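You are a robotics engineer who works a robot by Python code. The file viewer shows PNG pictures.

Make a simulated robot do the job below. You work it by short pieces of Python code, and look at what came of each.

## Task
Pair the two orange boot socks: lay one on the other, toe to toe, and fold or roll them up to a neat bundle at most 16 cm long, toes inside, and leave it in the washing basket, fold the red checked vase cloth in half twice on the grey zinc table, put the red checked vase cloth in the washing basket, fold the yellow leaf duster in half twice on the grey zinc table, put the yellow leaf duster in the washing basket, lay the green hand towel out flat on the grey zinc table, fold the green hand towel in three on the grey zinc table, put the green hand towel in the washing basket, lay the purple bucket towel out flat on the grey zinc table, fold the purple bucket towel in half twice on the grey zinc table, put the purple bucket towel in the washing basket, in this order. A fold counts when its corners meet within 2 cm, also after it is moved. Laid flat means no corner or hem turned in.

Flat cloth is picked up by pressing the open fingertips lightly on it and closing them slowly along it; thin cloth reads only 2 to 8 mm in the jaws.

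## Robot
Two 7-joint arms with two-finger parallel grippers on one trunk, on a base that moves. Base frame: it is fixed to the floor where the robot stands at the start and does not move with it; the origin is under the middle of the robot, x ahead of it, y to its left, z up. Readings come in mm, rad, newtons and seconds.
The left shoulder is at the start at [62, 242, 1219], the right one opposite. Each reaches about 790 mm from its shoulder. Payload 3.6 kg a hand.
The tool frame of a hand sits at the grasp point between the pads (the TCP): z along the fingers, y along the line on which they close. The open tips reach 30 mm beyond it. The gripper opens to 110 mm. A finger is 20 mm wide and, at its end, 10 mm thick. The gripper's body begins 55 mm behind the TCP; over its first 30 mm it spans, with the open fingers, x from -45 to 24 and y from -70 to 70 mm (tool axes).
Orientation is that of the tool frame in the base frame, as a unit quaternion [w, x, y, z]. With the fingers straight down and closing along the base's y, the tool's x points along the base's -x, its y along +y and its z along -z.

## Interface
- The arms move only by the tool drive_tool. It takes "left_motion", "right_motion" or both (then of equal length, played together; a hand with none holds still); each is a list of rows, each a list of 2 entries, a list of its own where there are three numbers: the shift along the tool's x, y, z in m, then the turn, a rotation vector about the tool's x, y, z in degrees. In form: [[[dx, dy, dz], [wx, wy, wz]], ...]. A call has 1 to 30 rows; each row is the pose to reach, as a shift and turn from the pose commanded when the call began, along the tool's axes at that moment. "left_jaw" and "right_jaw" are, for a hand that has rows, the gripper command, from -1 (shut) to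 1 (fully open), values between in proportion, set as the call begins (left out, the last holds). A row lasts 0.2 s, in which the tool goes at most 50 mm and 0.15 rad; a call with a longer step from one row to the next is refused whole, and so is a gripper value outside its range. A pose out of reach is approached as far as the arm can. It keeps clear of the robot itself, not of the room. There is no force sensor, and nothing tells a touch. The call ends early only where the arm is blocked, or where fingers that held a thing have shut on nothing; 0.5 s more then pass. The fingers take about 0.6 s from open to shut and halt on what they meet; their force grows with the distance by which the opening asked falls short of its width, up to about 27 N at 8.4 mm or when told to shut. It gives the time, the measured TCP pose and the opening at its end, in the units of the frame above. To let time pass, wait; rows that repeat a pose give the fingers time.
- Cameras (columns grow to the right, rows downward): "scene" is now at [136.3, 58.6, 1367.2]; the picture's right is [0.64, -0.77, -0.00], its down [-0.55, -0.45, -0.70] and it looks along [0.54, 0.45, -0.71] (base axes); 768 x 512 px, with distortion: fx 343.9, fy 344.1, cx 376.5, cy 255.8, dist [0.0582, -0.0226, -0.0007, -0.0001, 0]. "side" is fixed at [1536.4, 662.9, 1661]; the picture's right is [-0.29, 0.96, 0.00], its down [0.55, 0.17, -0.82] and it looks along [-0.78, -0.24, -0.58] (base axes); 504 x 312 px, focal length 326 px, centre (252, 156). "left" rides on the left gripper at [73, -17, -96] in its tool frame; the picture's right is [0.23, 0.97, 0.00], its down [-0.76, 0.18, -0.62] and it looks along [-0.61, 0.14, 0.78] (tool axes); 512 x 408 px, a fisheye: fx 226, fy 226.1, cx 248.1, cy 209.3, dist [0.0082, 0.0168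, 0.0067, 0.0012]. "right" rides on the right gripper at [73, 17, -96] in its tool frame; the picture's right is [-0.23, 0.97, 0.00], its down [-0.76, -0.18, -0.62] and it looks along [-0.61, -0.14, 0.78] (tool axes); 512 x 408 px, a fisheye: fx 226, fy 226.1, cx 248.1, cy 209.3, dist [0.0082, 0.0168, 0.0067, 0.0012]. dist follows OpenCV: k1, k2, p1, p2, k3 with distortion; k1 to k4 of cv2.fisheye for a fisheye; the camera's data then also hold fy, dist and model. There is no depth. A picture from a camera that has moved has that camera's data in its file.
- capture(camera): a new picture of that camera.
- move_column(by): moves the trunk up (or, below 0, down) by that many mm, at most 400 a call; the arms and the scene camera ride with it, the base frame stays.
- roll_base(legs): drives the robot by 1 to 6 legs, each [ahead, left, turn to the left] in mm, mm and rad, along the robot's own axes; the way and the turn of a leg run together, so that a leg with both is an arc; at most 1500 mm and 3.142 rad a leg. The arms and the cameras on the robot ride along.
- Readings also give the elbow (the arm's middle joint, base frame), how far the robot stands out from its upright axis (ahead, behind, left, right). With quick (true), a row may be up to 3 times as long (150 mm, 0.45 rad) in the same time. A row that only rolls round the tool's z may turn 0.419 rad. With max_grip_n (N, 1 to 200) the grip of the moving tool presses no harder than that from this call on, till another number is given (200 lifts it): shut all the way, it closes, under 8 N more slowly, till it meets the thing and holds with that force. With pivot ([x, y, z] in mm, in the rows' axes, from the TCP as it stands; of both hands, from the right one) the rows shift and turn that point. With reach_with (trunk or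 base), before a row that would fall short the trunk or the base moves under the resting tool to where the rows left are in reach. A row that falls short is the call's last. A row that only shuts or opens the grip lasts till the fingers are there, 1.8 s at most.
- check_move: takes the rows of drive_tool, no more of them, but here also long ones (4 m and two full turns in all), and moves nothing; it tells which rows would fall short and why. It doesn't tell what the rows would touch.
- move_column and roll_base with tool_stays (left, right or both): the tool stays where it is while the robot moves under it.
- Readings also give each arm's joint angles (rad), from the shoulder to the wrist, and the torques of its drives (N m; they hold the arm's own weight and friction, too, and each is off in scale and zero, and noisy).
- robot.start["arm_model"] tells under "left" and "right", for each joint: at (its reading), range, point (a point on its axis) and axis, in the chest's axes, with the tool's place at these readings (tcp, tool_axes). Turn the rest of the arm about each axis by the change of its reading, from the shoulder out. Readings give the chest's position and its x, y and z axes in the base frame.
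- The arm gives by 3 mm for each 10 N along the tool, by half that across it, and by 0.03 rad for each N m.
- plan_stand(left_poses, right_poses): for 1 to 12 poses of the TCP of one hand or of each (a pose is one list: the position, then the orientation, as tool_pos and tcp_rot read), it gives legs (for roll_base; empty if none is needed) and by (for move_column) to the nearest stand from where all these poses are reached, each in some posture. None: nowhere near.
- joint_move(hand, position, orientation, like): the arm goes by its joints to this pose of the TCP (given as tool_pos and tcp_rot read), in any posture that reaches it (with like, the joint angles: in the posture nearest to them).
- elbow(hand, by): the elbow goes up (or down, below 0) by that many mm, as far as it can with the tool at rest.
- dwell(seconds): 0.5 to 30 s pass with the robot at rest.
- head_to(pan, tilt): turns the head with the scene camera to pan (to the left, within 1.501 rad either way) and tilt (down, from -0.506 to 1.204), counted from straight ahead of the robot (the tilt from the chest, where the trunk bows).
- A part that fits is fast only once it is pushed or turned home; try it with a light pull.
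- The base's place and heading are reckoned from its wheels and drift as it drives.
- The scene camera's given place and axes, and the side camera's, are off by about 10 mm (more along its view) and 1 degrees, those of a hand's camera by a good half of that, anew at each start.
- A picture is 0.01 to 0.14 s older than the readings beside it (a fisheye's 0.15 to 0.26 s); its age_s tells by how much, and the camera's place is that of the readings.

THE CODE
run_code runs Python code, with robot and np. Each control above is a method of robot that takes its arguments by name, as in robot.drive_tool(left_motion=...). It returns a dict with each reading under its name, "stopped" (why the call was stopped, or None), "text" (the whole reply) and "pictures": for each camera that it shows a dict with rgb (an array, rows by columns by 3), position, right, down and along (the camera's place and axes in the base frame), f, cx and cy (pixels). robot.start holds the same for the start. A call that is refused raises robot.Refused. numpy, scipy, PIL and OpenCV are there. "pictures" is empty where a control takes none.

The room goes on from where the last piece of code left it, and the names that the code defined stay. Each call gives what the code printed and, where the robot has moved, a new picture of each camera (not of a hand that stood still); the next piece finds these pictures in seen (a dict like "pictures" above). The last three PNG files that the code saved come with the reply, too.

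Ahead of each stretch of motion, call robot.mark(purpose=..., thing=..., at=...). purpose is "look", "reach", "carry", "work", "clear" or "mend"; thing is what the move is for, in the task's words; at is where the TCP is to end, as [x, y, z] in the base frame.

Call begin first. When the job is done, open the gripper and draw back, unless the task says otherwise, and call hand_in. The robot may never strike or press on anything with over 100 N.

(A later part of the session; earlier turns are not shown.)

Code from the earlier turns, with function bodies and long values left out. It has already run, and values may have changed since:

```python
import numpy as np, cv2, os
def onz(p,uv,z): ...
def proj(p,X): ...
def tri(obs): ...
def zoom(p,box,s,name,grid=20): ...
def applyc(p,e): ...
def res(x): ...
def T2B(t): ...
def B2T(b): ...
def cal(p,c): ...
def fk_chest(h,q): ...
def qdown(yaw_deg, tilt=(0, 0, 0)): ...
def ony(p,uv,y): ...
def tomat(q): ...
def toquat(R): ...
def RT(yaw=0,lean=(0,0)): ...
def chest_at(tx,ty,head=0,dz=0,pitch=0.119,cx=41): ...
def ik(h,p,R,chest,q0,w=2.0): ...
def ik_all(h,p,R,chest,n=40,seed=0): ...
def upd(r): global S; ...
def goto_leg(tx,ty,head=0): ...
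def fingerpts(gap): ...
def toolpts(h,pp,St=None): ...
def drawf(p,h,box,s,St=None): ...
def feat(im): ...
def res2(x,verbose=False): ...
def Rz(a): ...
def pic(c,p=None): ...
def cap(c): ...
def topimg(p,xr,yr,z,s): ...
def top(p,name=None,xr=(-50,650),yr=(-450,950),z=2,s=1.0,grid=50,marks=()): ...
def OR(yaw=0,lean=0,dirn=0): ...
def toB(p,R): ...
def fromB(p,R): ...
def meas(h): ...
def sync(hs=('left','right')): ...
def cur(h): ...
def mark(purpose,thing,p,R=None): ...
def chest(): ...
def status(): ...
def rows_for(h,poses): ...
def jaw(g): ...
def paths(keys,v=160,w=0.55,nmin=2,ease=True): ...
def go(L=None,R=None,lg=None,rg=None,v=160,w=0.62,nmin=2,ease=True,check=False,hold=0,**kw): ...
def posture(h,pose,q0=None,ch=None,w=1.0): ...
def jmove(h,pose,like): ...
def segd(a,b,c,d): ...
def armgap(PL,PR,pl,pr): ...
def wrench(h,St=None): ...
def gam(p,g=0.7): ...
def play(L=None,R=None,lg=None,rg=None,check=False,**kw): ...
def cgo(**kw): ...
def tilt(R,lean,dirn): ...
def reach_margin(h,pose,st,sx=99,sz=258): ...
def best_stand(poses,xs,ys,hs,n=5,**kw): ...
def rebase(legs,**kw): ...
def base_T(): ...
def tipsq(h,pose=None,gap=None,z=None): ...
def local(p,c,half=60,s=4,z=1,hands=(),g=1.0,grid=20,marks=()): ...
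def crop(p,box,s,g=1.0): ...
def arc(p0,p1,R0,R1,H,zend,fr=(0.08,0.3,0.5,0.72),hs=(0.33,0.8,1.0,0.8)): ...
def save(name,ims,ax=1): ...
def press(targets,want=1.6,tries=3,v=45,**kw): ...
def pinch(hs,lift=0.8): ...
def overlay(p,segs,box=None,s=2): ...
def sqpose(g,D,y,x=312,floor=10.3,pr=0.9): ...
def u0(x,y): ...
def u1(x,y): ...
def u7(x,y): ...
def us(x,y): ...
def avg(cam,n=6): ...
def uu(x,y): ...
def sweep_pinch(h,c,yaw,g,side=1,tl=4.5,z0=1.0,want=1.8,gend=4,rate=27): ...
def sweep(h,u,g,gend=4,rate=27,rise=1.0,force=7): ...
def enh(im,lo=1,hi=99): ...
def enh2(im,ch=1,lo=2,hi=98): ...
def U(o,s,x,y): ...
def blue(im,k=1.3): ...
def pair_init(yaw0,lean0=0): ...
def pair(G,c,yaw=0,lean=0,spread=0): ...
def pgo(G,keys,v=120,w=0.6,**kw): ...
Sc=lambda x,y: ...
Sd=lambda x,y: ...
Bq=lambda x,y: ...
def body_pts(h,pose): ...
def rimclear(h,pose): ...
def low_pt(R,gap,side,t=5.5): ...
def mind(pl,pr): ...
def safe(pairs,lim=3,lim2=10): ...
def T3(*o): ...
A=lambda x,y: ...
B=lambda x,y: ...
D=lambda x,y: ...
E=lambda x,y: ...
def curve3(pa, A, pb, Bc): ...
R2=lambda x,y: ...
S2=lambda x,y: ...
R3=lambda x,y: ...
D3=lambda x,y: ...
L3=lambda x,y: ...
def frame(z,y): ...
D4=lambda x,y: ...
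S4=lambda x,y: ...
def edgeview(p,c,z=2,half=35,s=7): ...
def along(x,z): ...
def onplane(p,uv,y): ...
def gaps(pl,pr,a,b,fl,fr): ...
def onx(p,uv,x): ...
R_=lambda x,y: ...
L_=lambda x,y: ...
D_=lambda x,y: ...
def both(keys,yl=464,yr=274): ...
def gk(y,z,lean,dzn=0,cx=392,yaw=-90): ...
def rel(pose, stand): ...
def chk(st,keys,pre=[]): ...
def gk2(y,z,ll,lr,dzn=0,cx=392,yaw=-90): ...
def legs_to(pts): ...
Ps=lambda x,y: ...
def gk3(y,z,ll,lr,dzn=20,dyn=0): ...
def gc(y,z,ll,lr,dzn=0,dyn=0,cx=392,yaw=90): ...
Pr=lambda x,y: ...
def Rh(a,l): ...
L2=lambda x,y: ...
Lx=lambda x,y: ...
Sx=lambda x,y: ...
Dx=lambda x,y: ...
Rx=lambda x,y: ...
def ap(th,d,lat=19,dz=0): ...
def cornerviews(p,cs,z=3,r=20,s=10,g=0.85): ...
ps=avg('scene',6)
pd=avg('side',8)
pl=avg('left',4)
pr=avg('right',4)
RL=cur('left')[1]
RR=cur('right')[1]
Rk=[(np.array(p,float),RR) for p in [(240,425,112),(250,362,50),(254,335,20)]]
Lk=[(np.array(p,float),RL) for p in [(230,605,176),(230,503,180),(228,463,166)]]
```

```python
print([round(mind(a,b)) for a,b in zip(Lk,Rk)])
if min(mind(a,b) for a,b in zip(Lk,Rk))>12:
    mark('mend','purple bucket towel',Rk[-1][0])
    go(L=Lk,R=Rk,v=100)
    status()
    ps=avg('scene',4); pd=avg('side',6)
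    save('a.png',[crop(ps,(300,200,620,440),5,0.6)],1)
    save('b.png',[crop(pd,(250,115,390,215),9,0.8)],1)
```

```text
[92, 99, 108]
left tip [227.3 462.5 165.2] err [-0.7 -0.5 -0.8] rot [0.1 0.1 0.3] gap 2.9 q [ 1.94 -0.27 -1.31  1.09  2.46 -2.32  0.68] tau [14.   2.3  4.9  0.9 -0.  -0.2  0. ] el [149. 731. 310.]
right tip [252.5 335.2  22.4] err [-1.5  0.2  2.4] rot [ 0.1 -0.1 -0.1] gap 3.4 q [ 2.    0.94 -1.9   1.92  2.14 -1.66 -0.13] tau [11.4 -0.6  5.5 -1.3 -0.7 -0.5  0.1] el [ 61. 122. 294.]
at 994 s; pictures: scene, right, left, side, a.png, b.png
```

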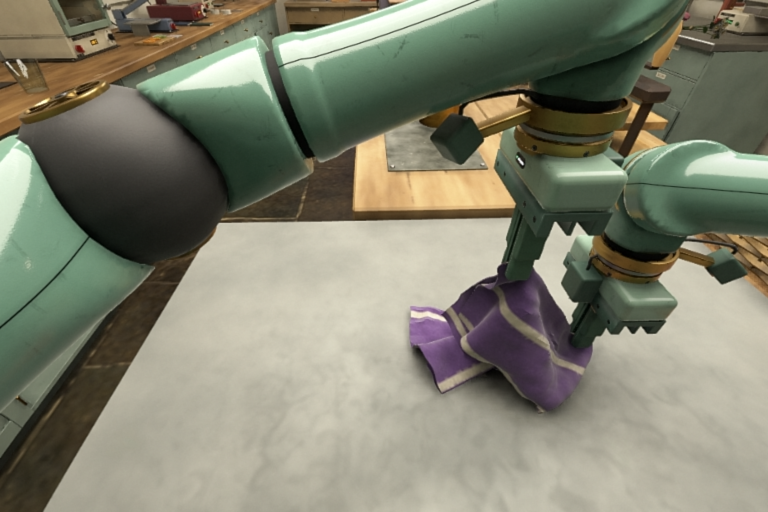

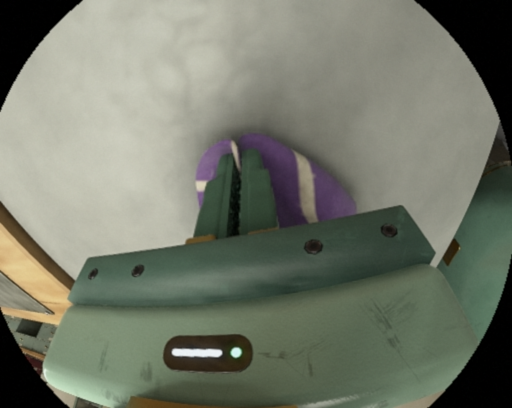

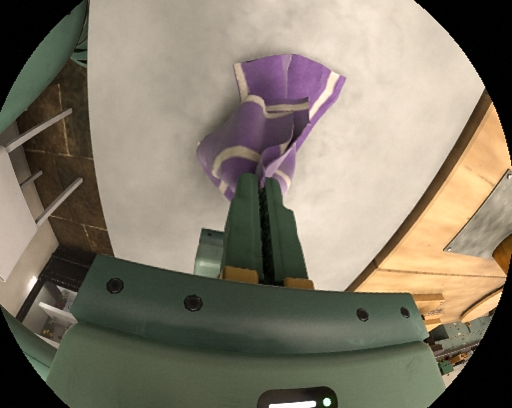

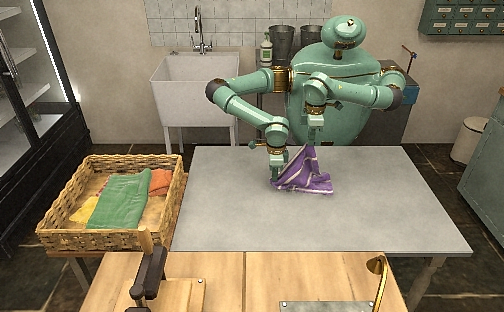

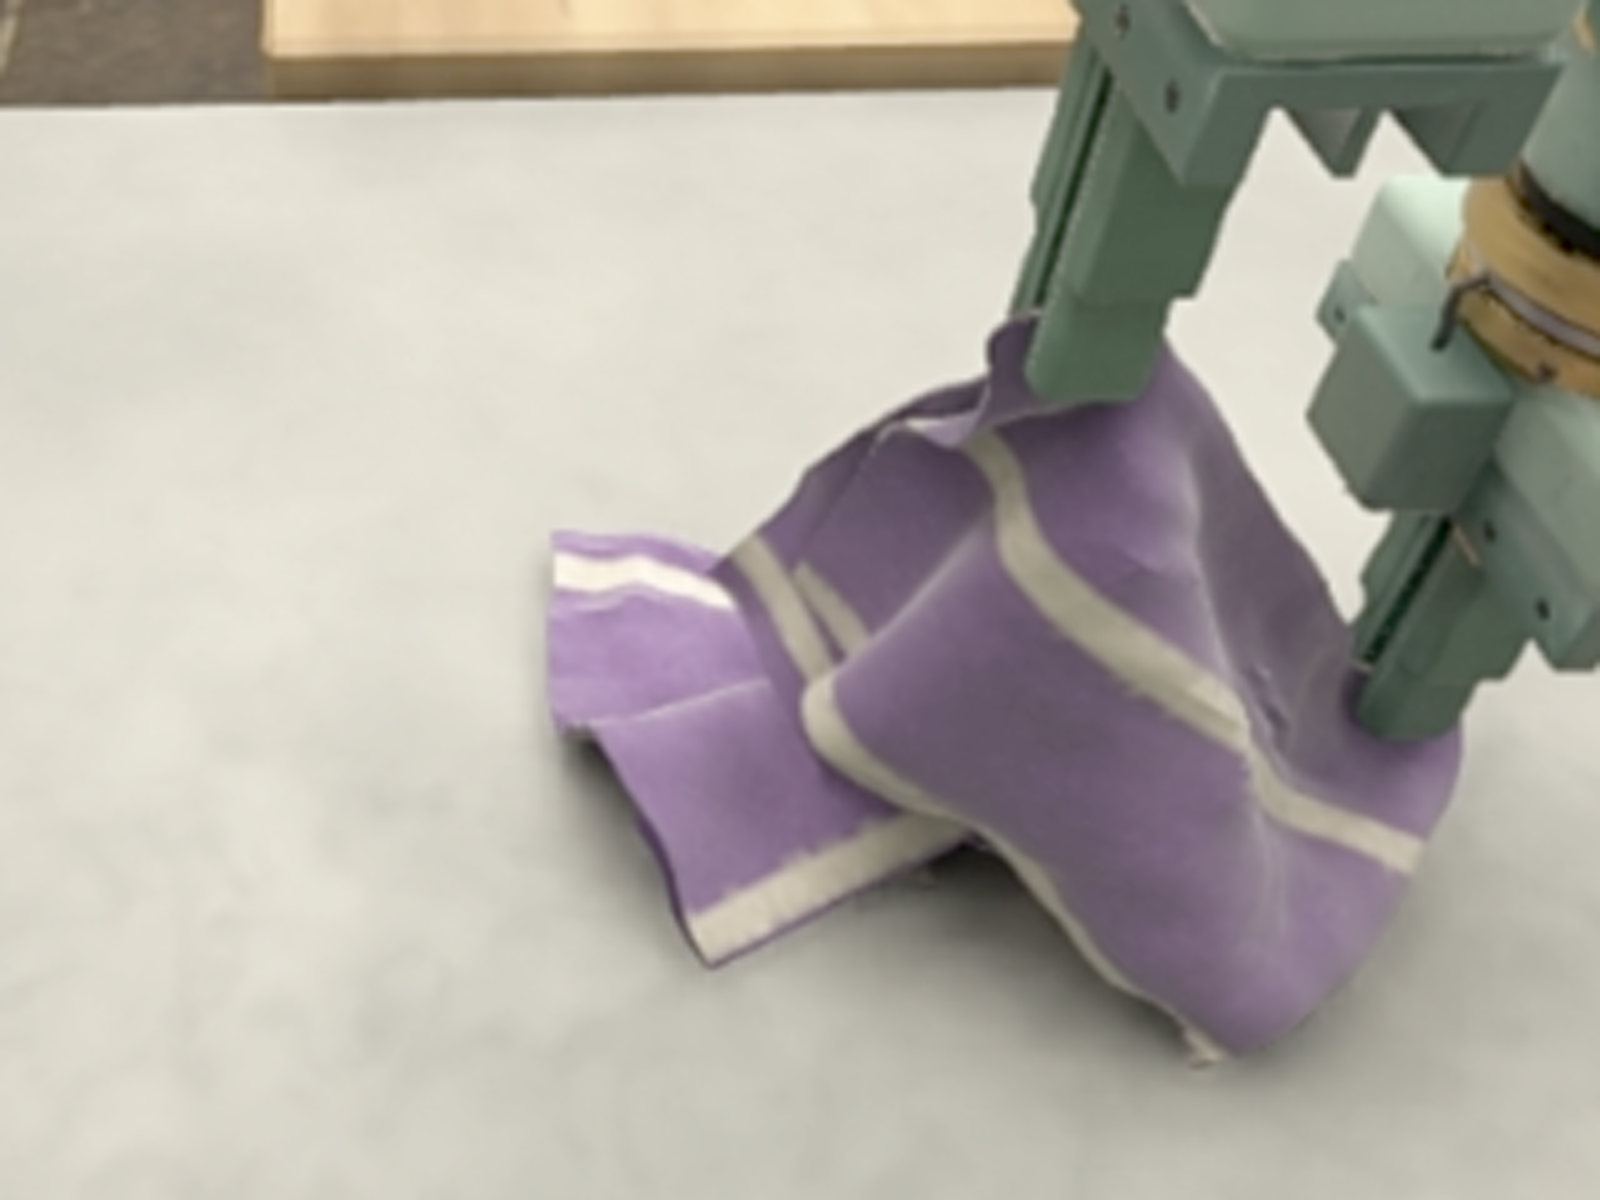

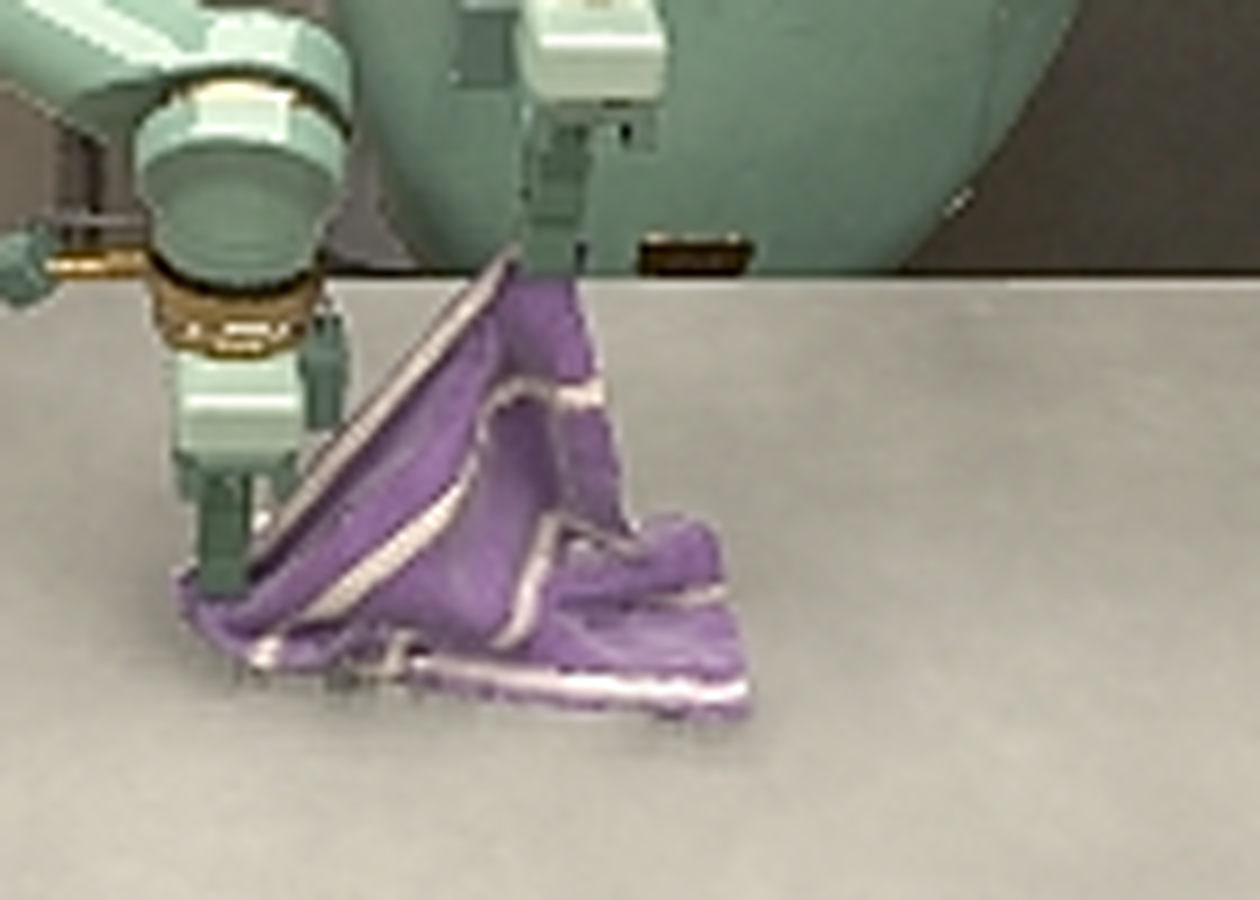

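```python
pl=avg('left',4)
save('a.png',[crop(pl,(180,40,370,210),7,0.7)],1)
print('B+',onz(ps,[U((300,200),5,553,532)],2),onz(pl,[(347,77)],2), T3((ps,U((300,200),5,553,532)),(pl,(347,77))))
print('apex',onz(ps,[U((300,200),5,710,965)],2),onz(pl,[(234,64)],2))
print('long hem',onz(ps,[U((300,200),5,720,555)],2))
```

```text
B+ [[325.73910991 545.14841911   2.        ]] [[326.32205206 549.39107303   2.        ]] (array([324. , 547.4,   5.3]), array([2., 2.]))
apex [[187.47574026 519.35006618   2.        ]] [[190.97939858 522.53308829   2.        ]]
long hem [[315.92300239 495.71692942   2.        ]]
at 994 s; pictures: a.png
```

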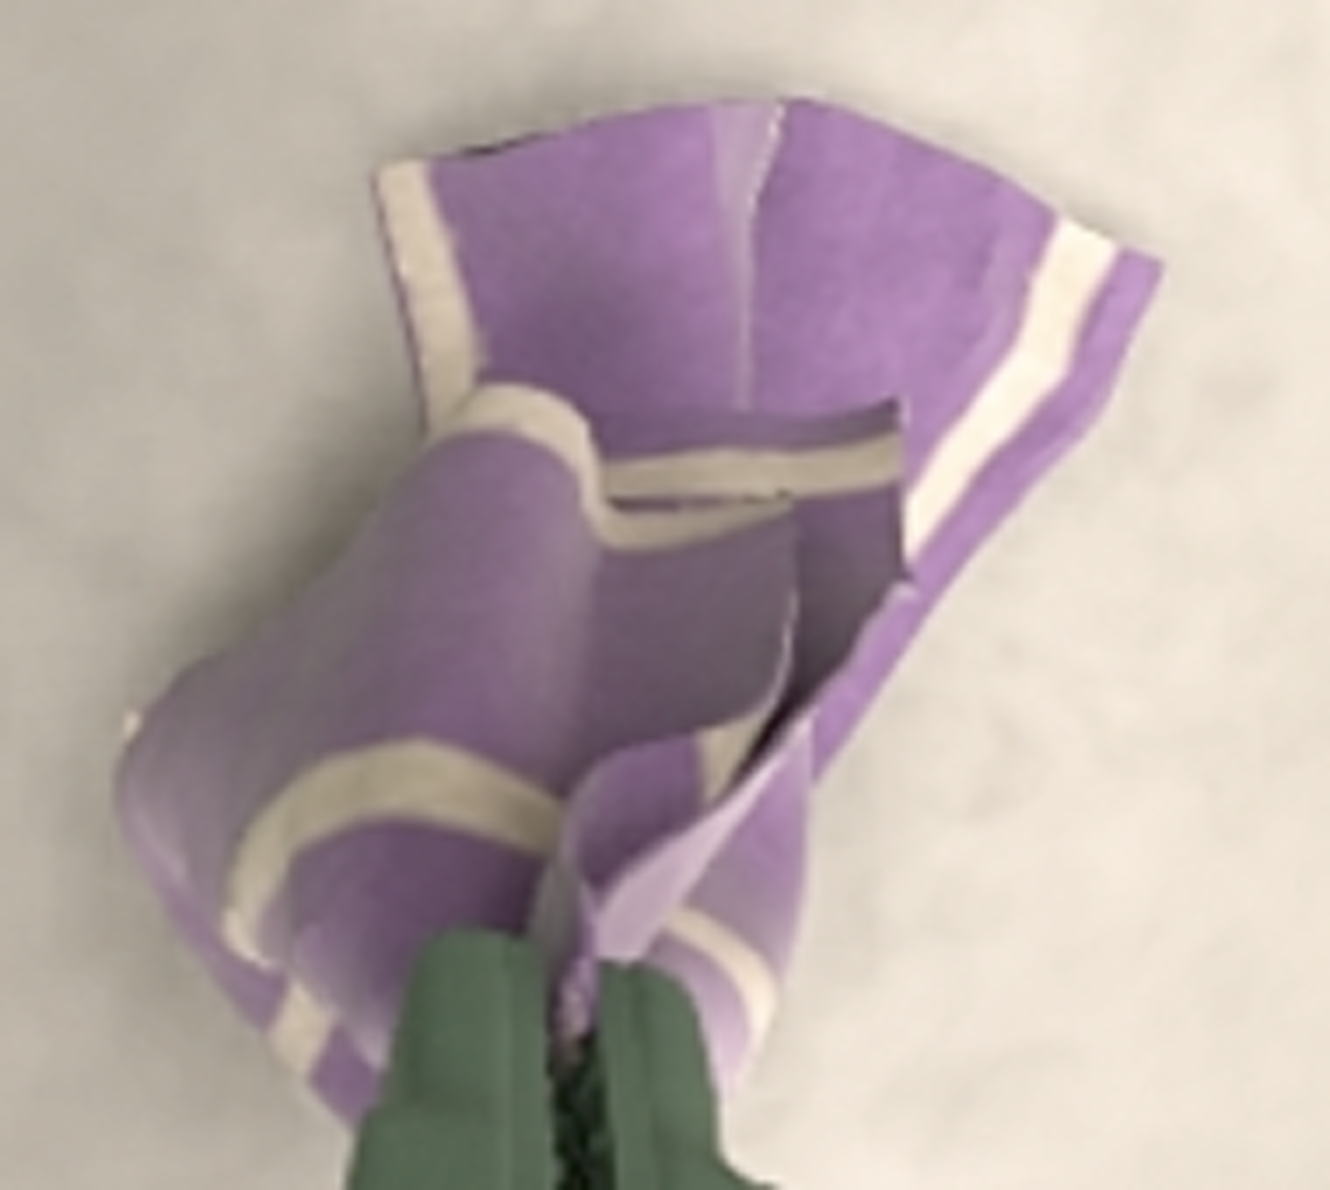

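```python
RL=cur('left')[1]
A=lambda *p: np.array(p,float)
Rk=[(A(256,333,60),OR(92)),(A(300,380,105),OR(125)),(A(322,470,95),OR(165)),(A(316,530,60),OR(178))]
Lk=[(A(215,475,168),RL),(A(160,525,174),RL),(A(130,560,172),RL),(A(125,565,172),RL)]
print([round(mind(a,b)) for a,b in zip(Lk,Rk)])
t=go(L=Lk,R=Rk,v=140,check=True); print(t)
```

```text
[81, 84, 96, 106]
every row is in reach
at 994 s; pictures: scene, side
```

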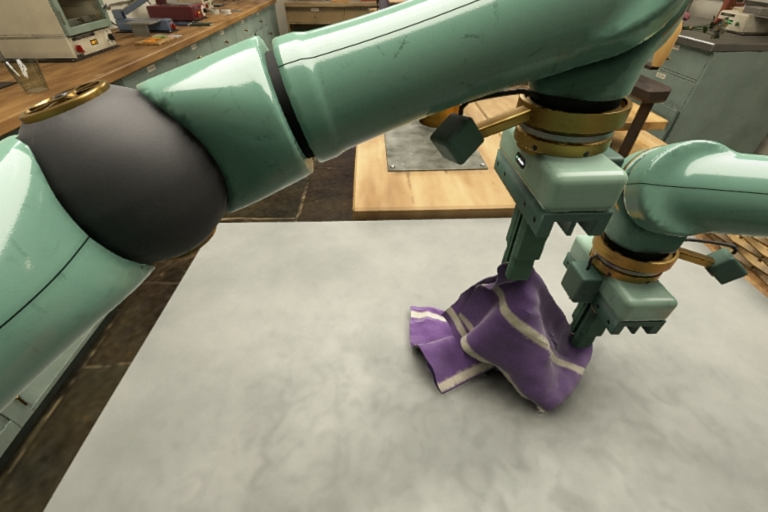

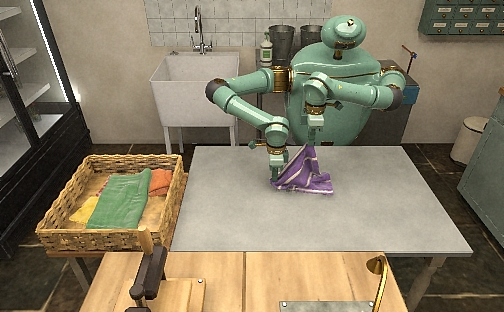

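```python
mark('mend','purple bucket towel',Rk[-1][0],Rk[-1][1])
o=paths({'left':Lk,'right':Rk},140,0.62)
play(L=[cur('left')]+o['left'],R=[cur('right')]+o['right'],rg=38)
status()
ps=avg('scene',4); pl=avg('left',4); pr=avg('right',4)
save('a.png',[top(ps,xr=(60,420),yr=(300,680),z=3,s=2.2),top(pr,xr=(60,420),yr=(300,680),z=3,s=2.2)],1)
```

```text
left tip [124.1 565.  172.7] err [-0.9 -0.   0.7] rot [-0.2  0.  -0.1] gap 2.9 q [ 2.01  0.1  -1.33  1.87  2.62 -2.17  1.01] tau [11.6  1.6  4.4 -1.8  0.   0.  -0. ] el [166. 846. 334.]
right tip [316.  530.2  61.4] err [-0.   0.2  1.4] rot [ 0.1  0.1 -0.2] gap 37.4 q [ 1.84  0.33 -1.57  1.45  2.25 -1.94 -1.36] tau [15.7  0.3  8.  -0.6 -0.3  0.2 -0. ] el [162. 284. 275.]
at 998 s; pictures: scene, right, left, side, a.png
```

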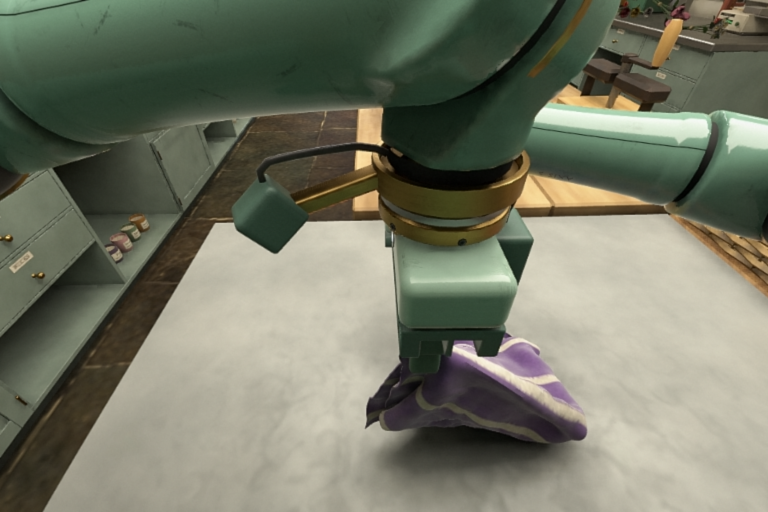

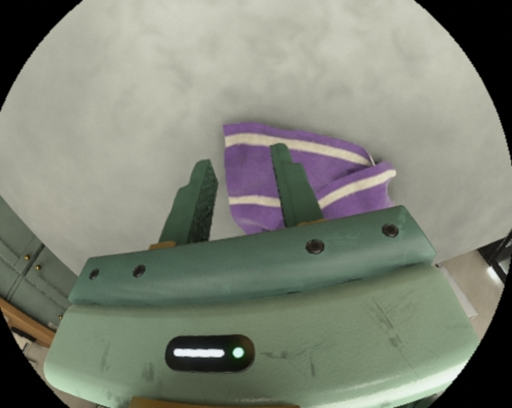

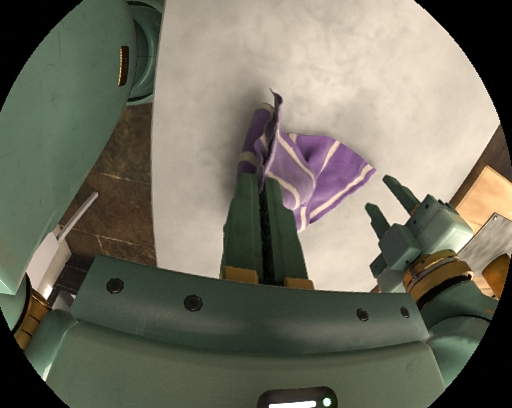

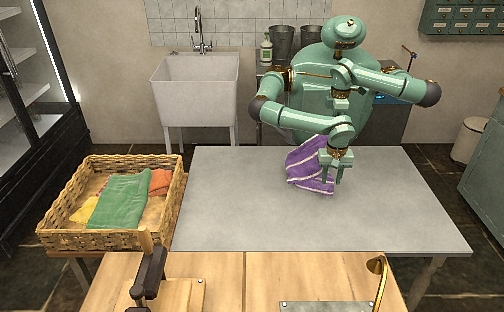

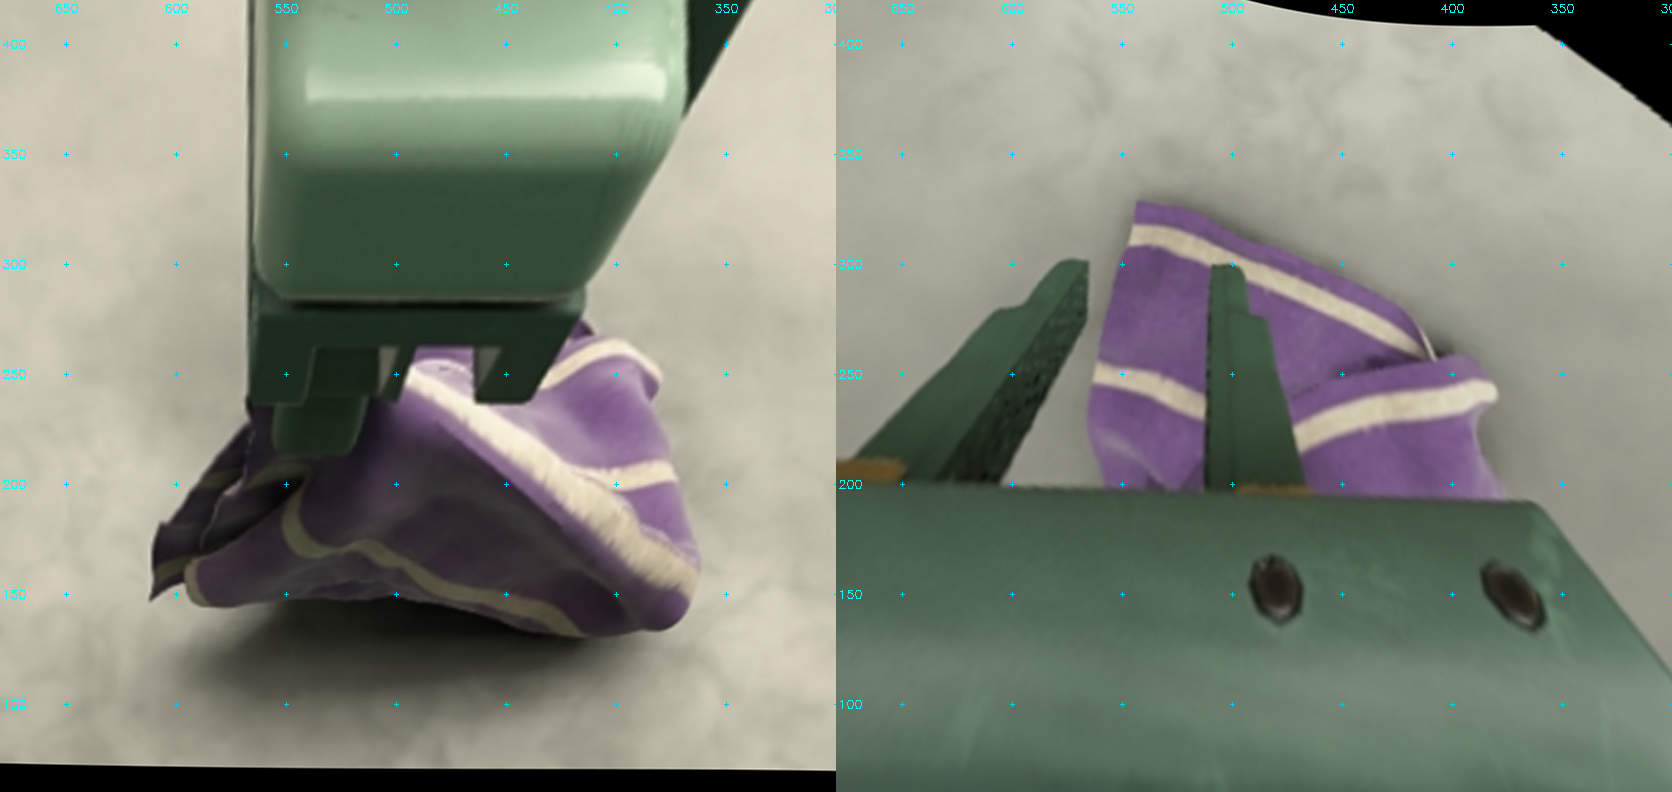

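```python
Rp=OR(166); xy=[305,518]
mark('mend','purple bucket towel',A(*xy,2),Rp)
sync(['right'])
go(R=[(A(306,520,25),OR(168)),(A(*xy,9),Rp)],v=90)
press({'right':(xy,0.8,Rp)},want=1.6)
pinch(['right'],lift=0.8)
status()
pr=avg('right',4)
save('a.png',[crop(pr,(150,80,350,270),5,0.7)],1)
```

```text
z {'right': 0.8} give {'right': 2.8}
gaps {'right': 2.9} {'right': 2.6}
left tip [124.6 565.3 172.3] err [-0.4  0.3  0.3] rot [-0.2  0.  -0.1] gap 2.9 q [ 2.    0.1  -1.33  1.86  2.62 -2.18  1.  ] tau [12.   1.8  4.8 -1.5  0.   0.   0. ] el [166. 846. 334.]
right tip [305.  518.7   3.6] err [-0.   0.7  2. ] rot [-0.  -0.6 -0.1] gap 2.6 q [ 1.74  0.38 -1.62  1.54  2.1  -1.81 -1.18] tau [14.3  0.5  6.6  0.  -0.2  0.   0. ] el [159. 269. 245.]
at 1004 s; pictures: scene, right, side, a.png
```

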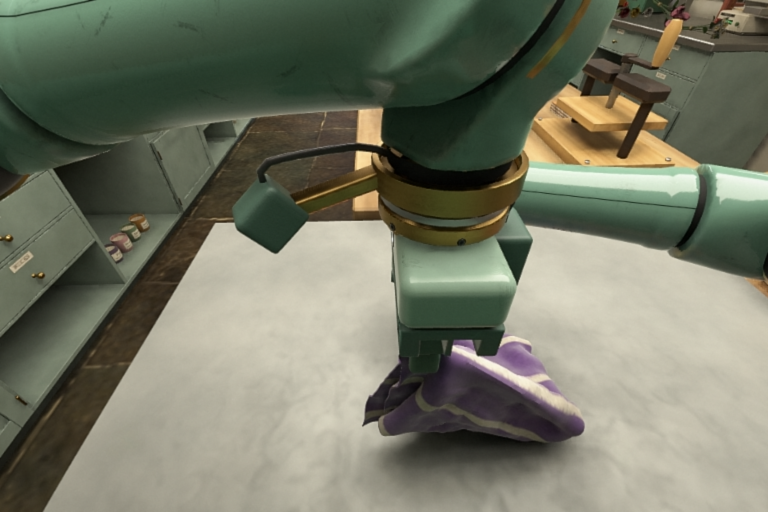

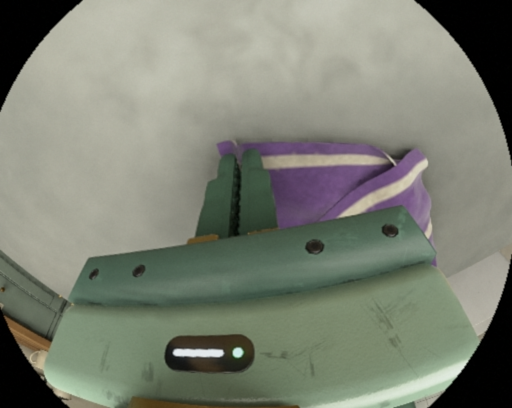

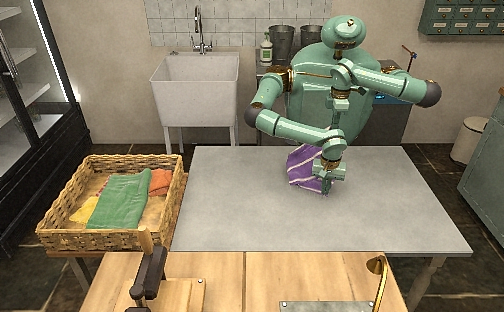

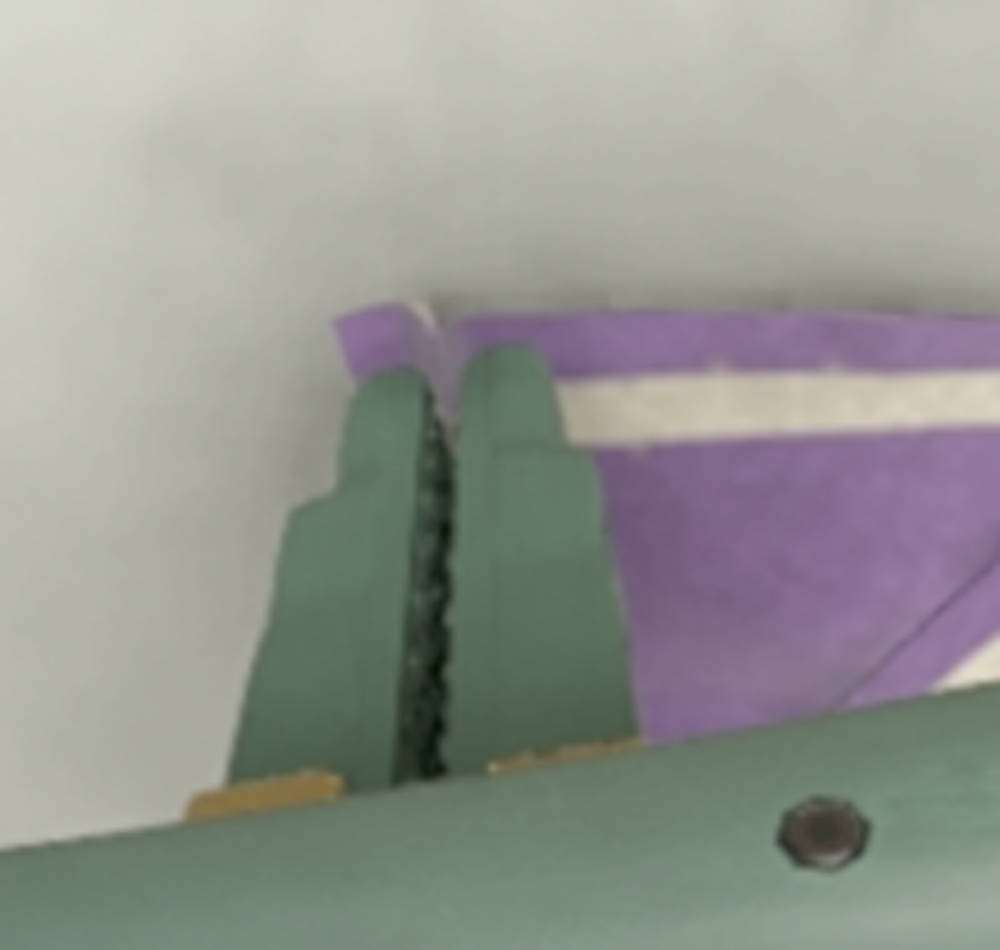

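```python
Rk=[(A(302,505,100),OR(166)),(A(262,435,210),OR(168)),(A(175,370,252),OR(170))]
Lk=[(A(130,600,195),RL),(A(148,695,235),RL),(A(165,765,252),RL)]
print([round(mind(a,b)) for a,b in zip(Lk,Rk)])
mark('mend','purple bucket towel',Rk[-1][0],Rk[-1][1])
cgo(L=Lk,R=Rk,v=150)
status()
ps=avg('scene',4); pd=avg('side',6)
save('a.png',[crop(ps,(150,120,680,470),3,0.6)],1)
save('b.png',[crop(pd,(250,100,420,215),8,0.8)],1)
```

```text
[88, 144, 279]
check (13 rows): left hand would fall short: row 11, 12, 13 (row 11: joint 5 at its end (1 is at the shoulder); short by 19.0 mm and 0.0 rad; another posture of the arm reaches the last pose; with reach_with the robot looks for a place from which the rows are in reach)
right hand would fall short: row 12, 13 (row 12: joint 5 at its end (1 is at the shoulder); short by 7.0 mm and 0.0 rad; another posture of the arm reaches the last pose; with reach_with the robot looks for a place from which the rows are in reach)
Traceback (most recent call last):
  File "code433", line 5, in <module>
    cgo(L=Lk,R=Rk,v=150)
    ~~~^^^^^^^^^^^^^^^^^
  File "code28", line 29, in cgo
    if 'every row' not in t: raise RuntimeError('would fall short')
                             ^^^^^^^^^^^^^^^^^^^^^^^^^^^^^^^^^^^^^^
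RuntimeError: would fall short
at 1004 s; pictures: scene, side
```

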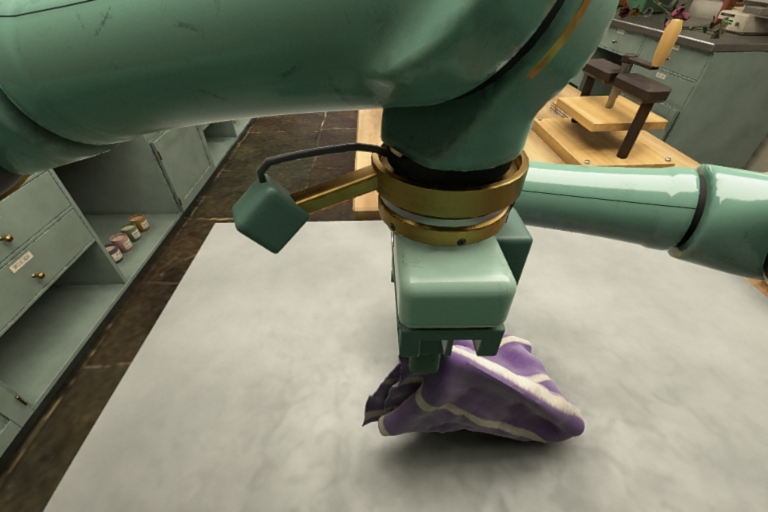

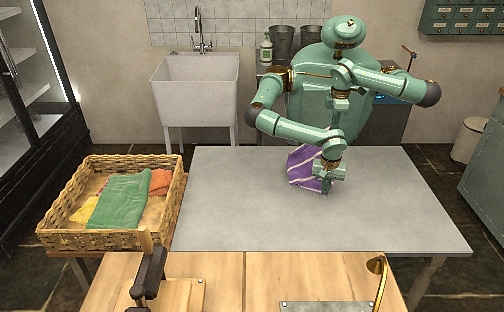

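```python
Rk=[(A(302,505,100),OR(166,4,0)),(A(268,435,210),OR(168,16,0)),(A(190,370,268),OR(170,30,0))]
Lk=[(A(134,600,195),OR(-90,6,0)),(A(160,695,242),OR(-90,20,0)),(A(180,765,268),OR(-90,30,0))]
print(OR(-90,30,0)[:,2])
mark('mend','purple bucket towel',Rk[-1][0],Rk[-1][1])
cgo(L=Lk,R=Rk,v=150)
status()
ps=avg('scene',4); pd=avg('side',6)
save('a.png',[crop(ps,(150,120,680,470),3,0.6)],1)
save('b.png',[crop(pd,(250,100,420,215),8,0.8)],1)
```

```text
[ 0.5       -0.        -0.8660254]
left tip [179.5 765.4 268.1] err [-0.5  0.4  0.1] rot [ 0.2 -0.  -0. ] gap 2.9 q [ 2.22  0.77 -1.21  2.3   2.6  -2.33  0.83] tau [ 9.8 -1.1  3.3 -4.2 -0.4 -0.4  0.1] el [  77. 1040.  370.]
right tip [188.3 369.8 267.4] err [-1.7 -0.2 -0.6] rot [ 0.1 -0.2 -0.1] gap 2.6 q [ 2.41  1.04 -1.44  2.31  2.47 -2.09 -0.97] tau [ 7.5 -3.4  5.6 -3.9 -0.8 -0.1  0. ] el [  4. 104. 369.]
at 1008 s; pictures: scene, right, left, side, a.png, b.png
```

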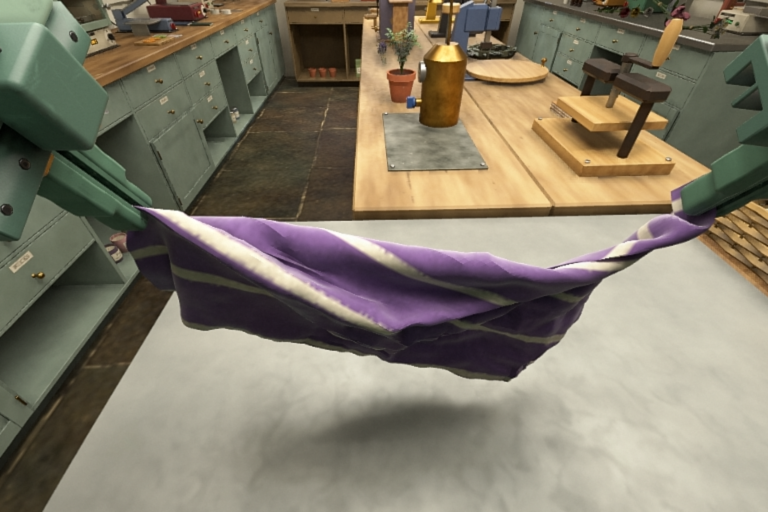

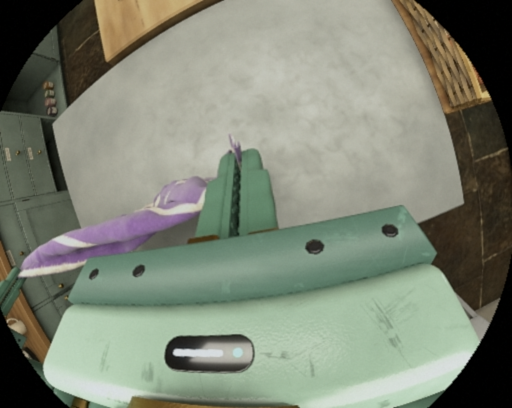

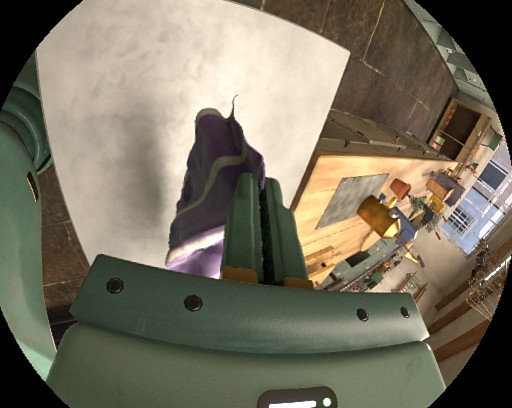

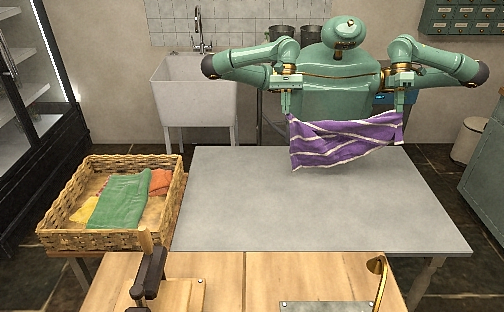

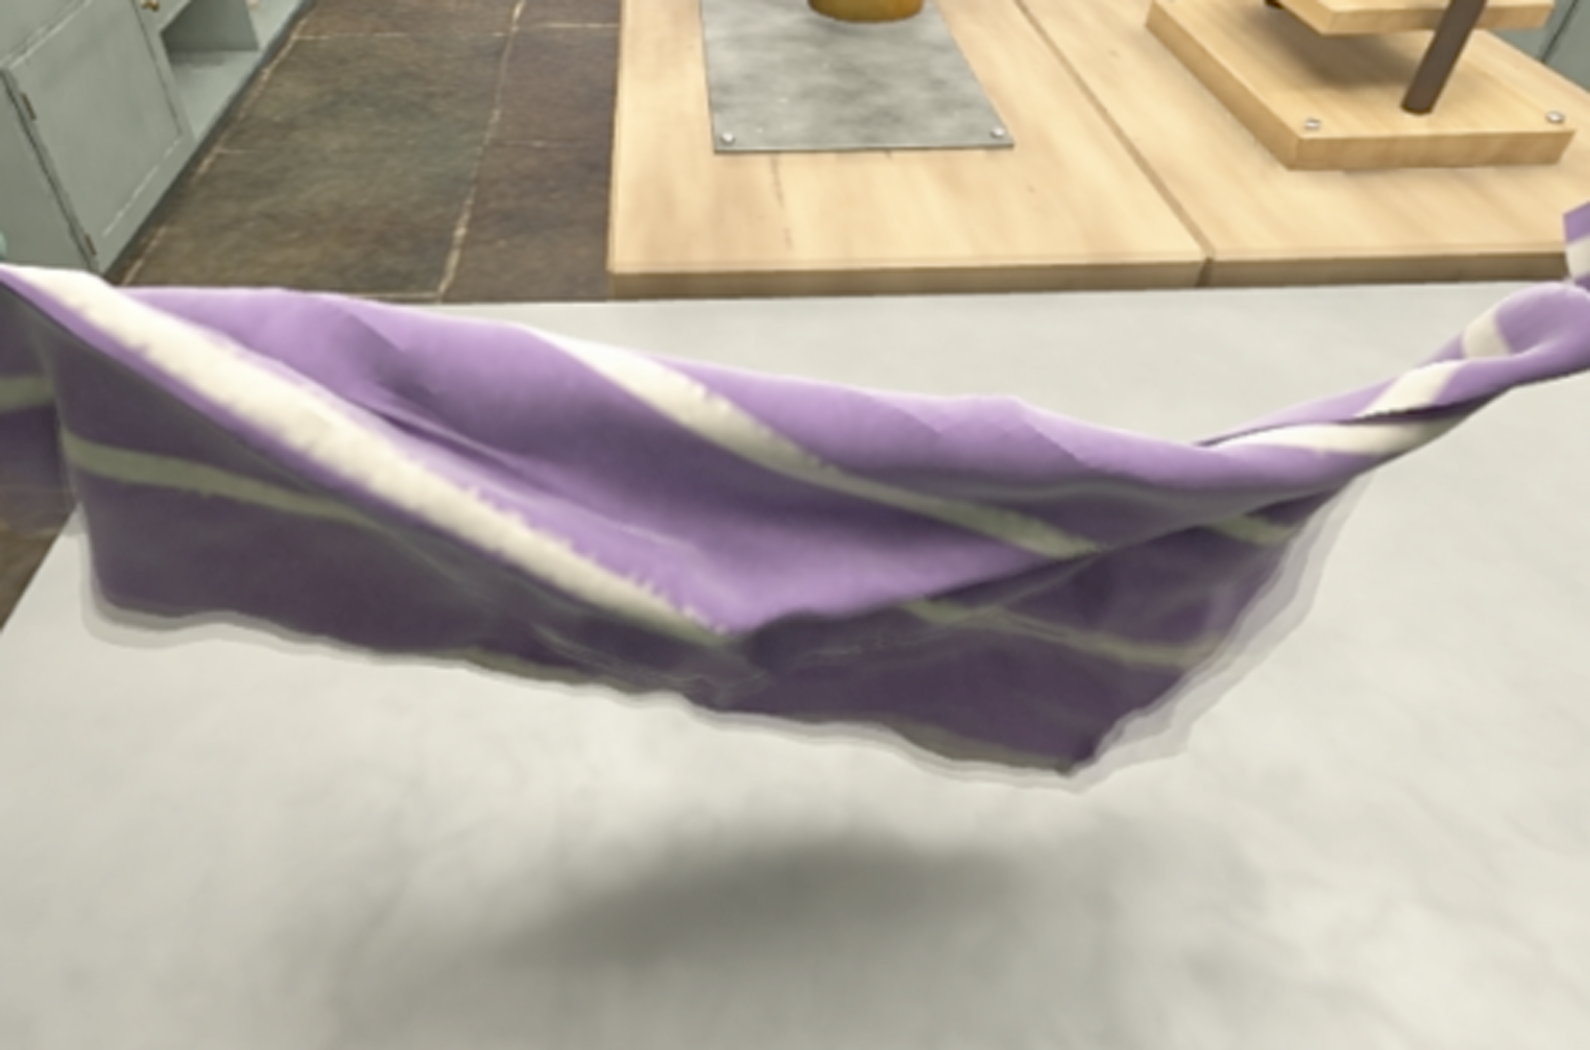

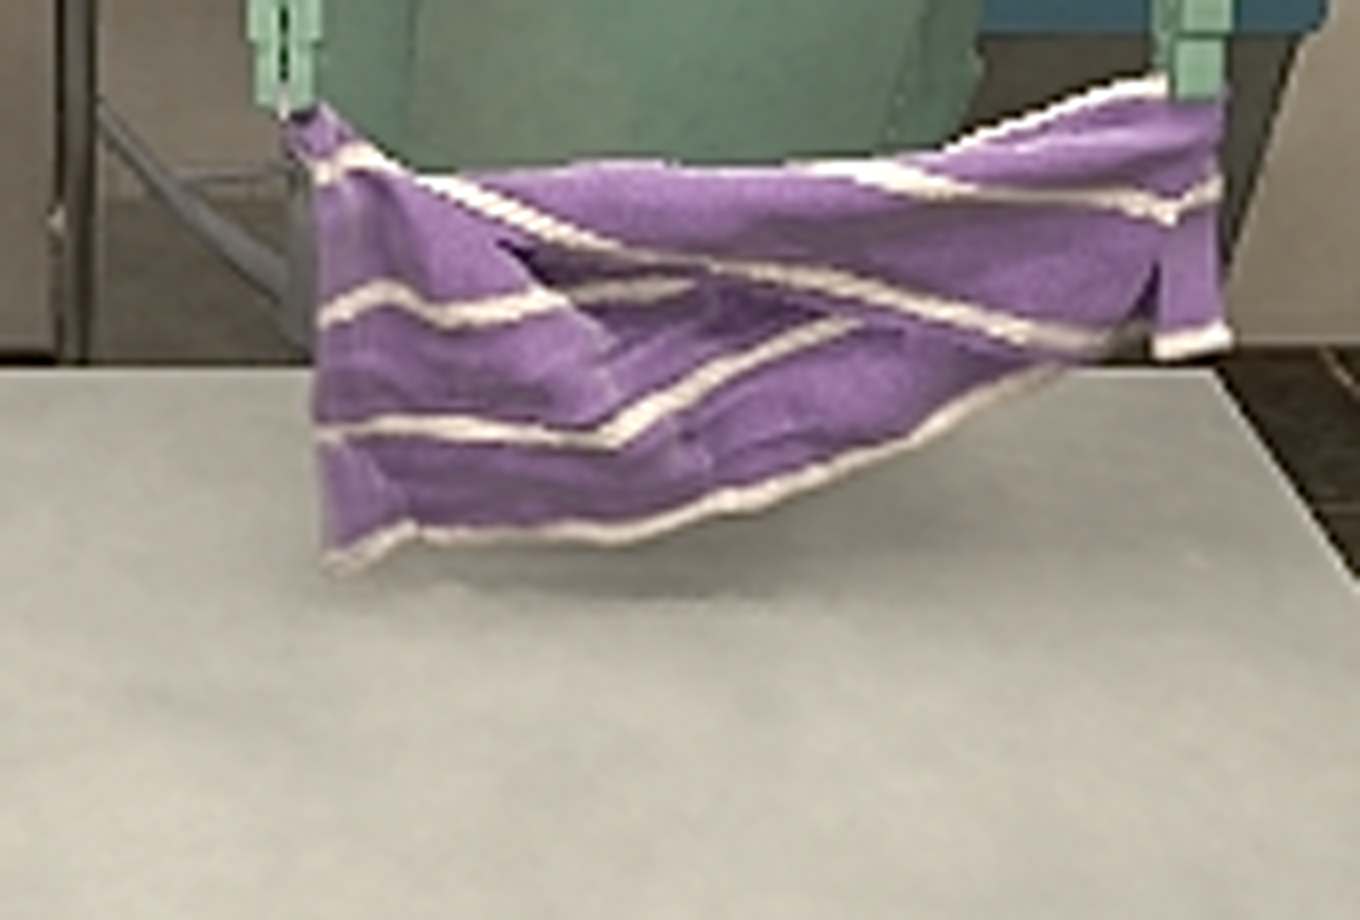

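```python
Rk=[(A(235,372,240),OR(170,26,0)),(A(340,378,140),OR(172,15,0)),(A(425,385,35),OR(174,5,0))]
Lk=[(A(222,772,240),OR(-90,26,0)),(A(310,782,140),OR(-90,12,0)),(A(400,788,14),OR(-90,0,0))]
mark('mend','purple bucket towel',Rk[-1][0],Rk[-1][1])
cgo(L=Lk,R=Rk,v=140)
status()
ps=avg('scene',4); pd=avg('side',6)
save('a.png',[top(ps,xr=(80,480),yr=(300,900),z=3,s=2.4)],1)
save('b.png',[crop(pd,(250,130,440,245),8,0.8)],1)
```

```text
left tip [399.2 788.8  13.9] err [-0.8  0.8 -0.1] rot [-0.1 -0.1 -0.2] gap 2.9 q [ 1.46  0.36 -1.    1.12  1.92 -2.28 -0.14] tau [15.7  0.7  3.6  4.2 -0.1  0.1  0. ] el [151. 929. 178.]
right tip [424.4 384.6  35.1] err [-0.6 -0.4  0.1] rot [ 0.3 -0.6 -0.3] gap 2.6 q [ 1.73  0.47 -1.48  1.09  2.03 -1.85 -1.84] tau [18.   0.4  6.6  0.6 -0.2 -0.  -0. ] el [150. 243. 246.]
at 1012 s; pictures: scene, right, left, side, a.png, b.png
```

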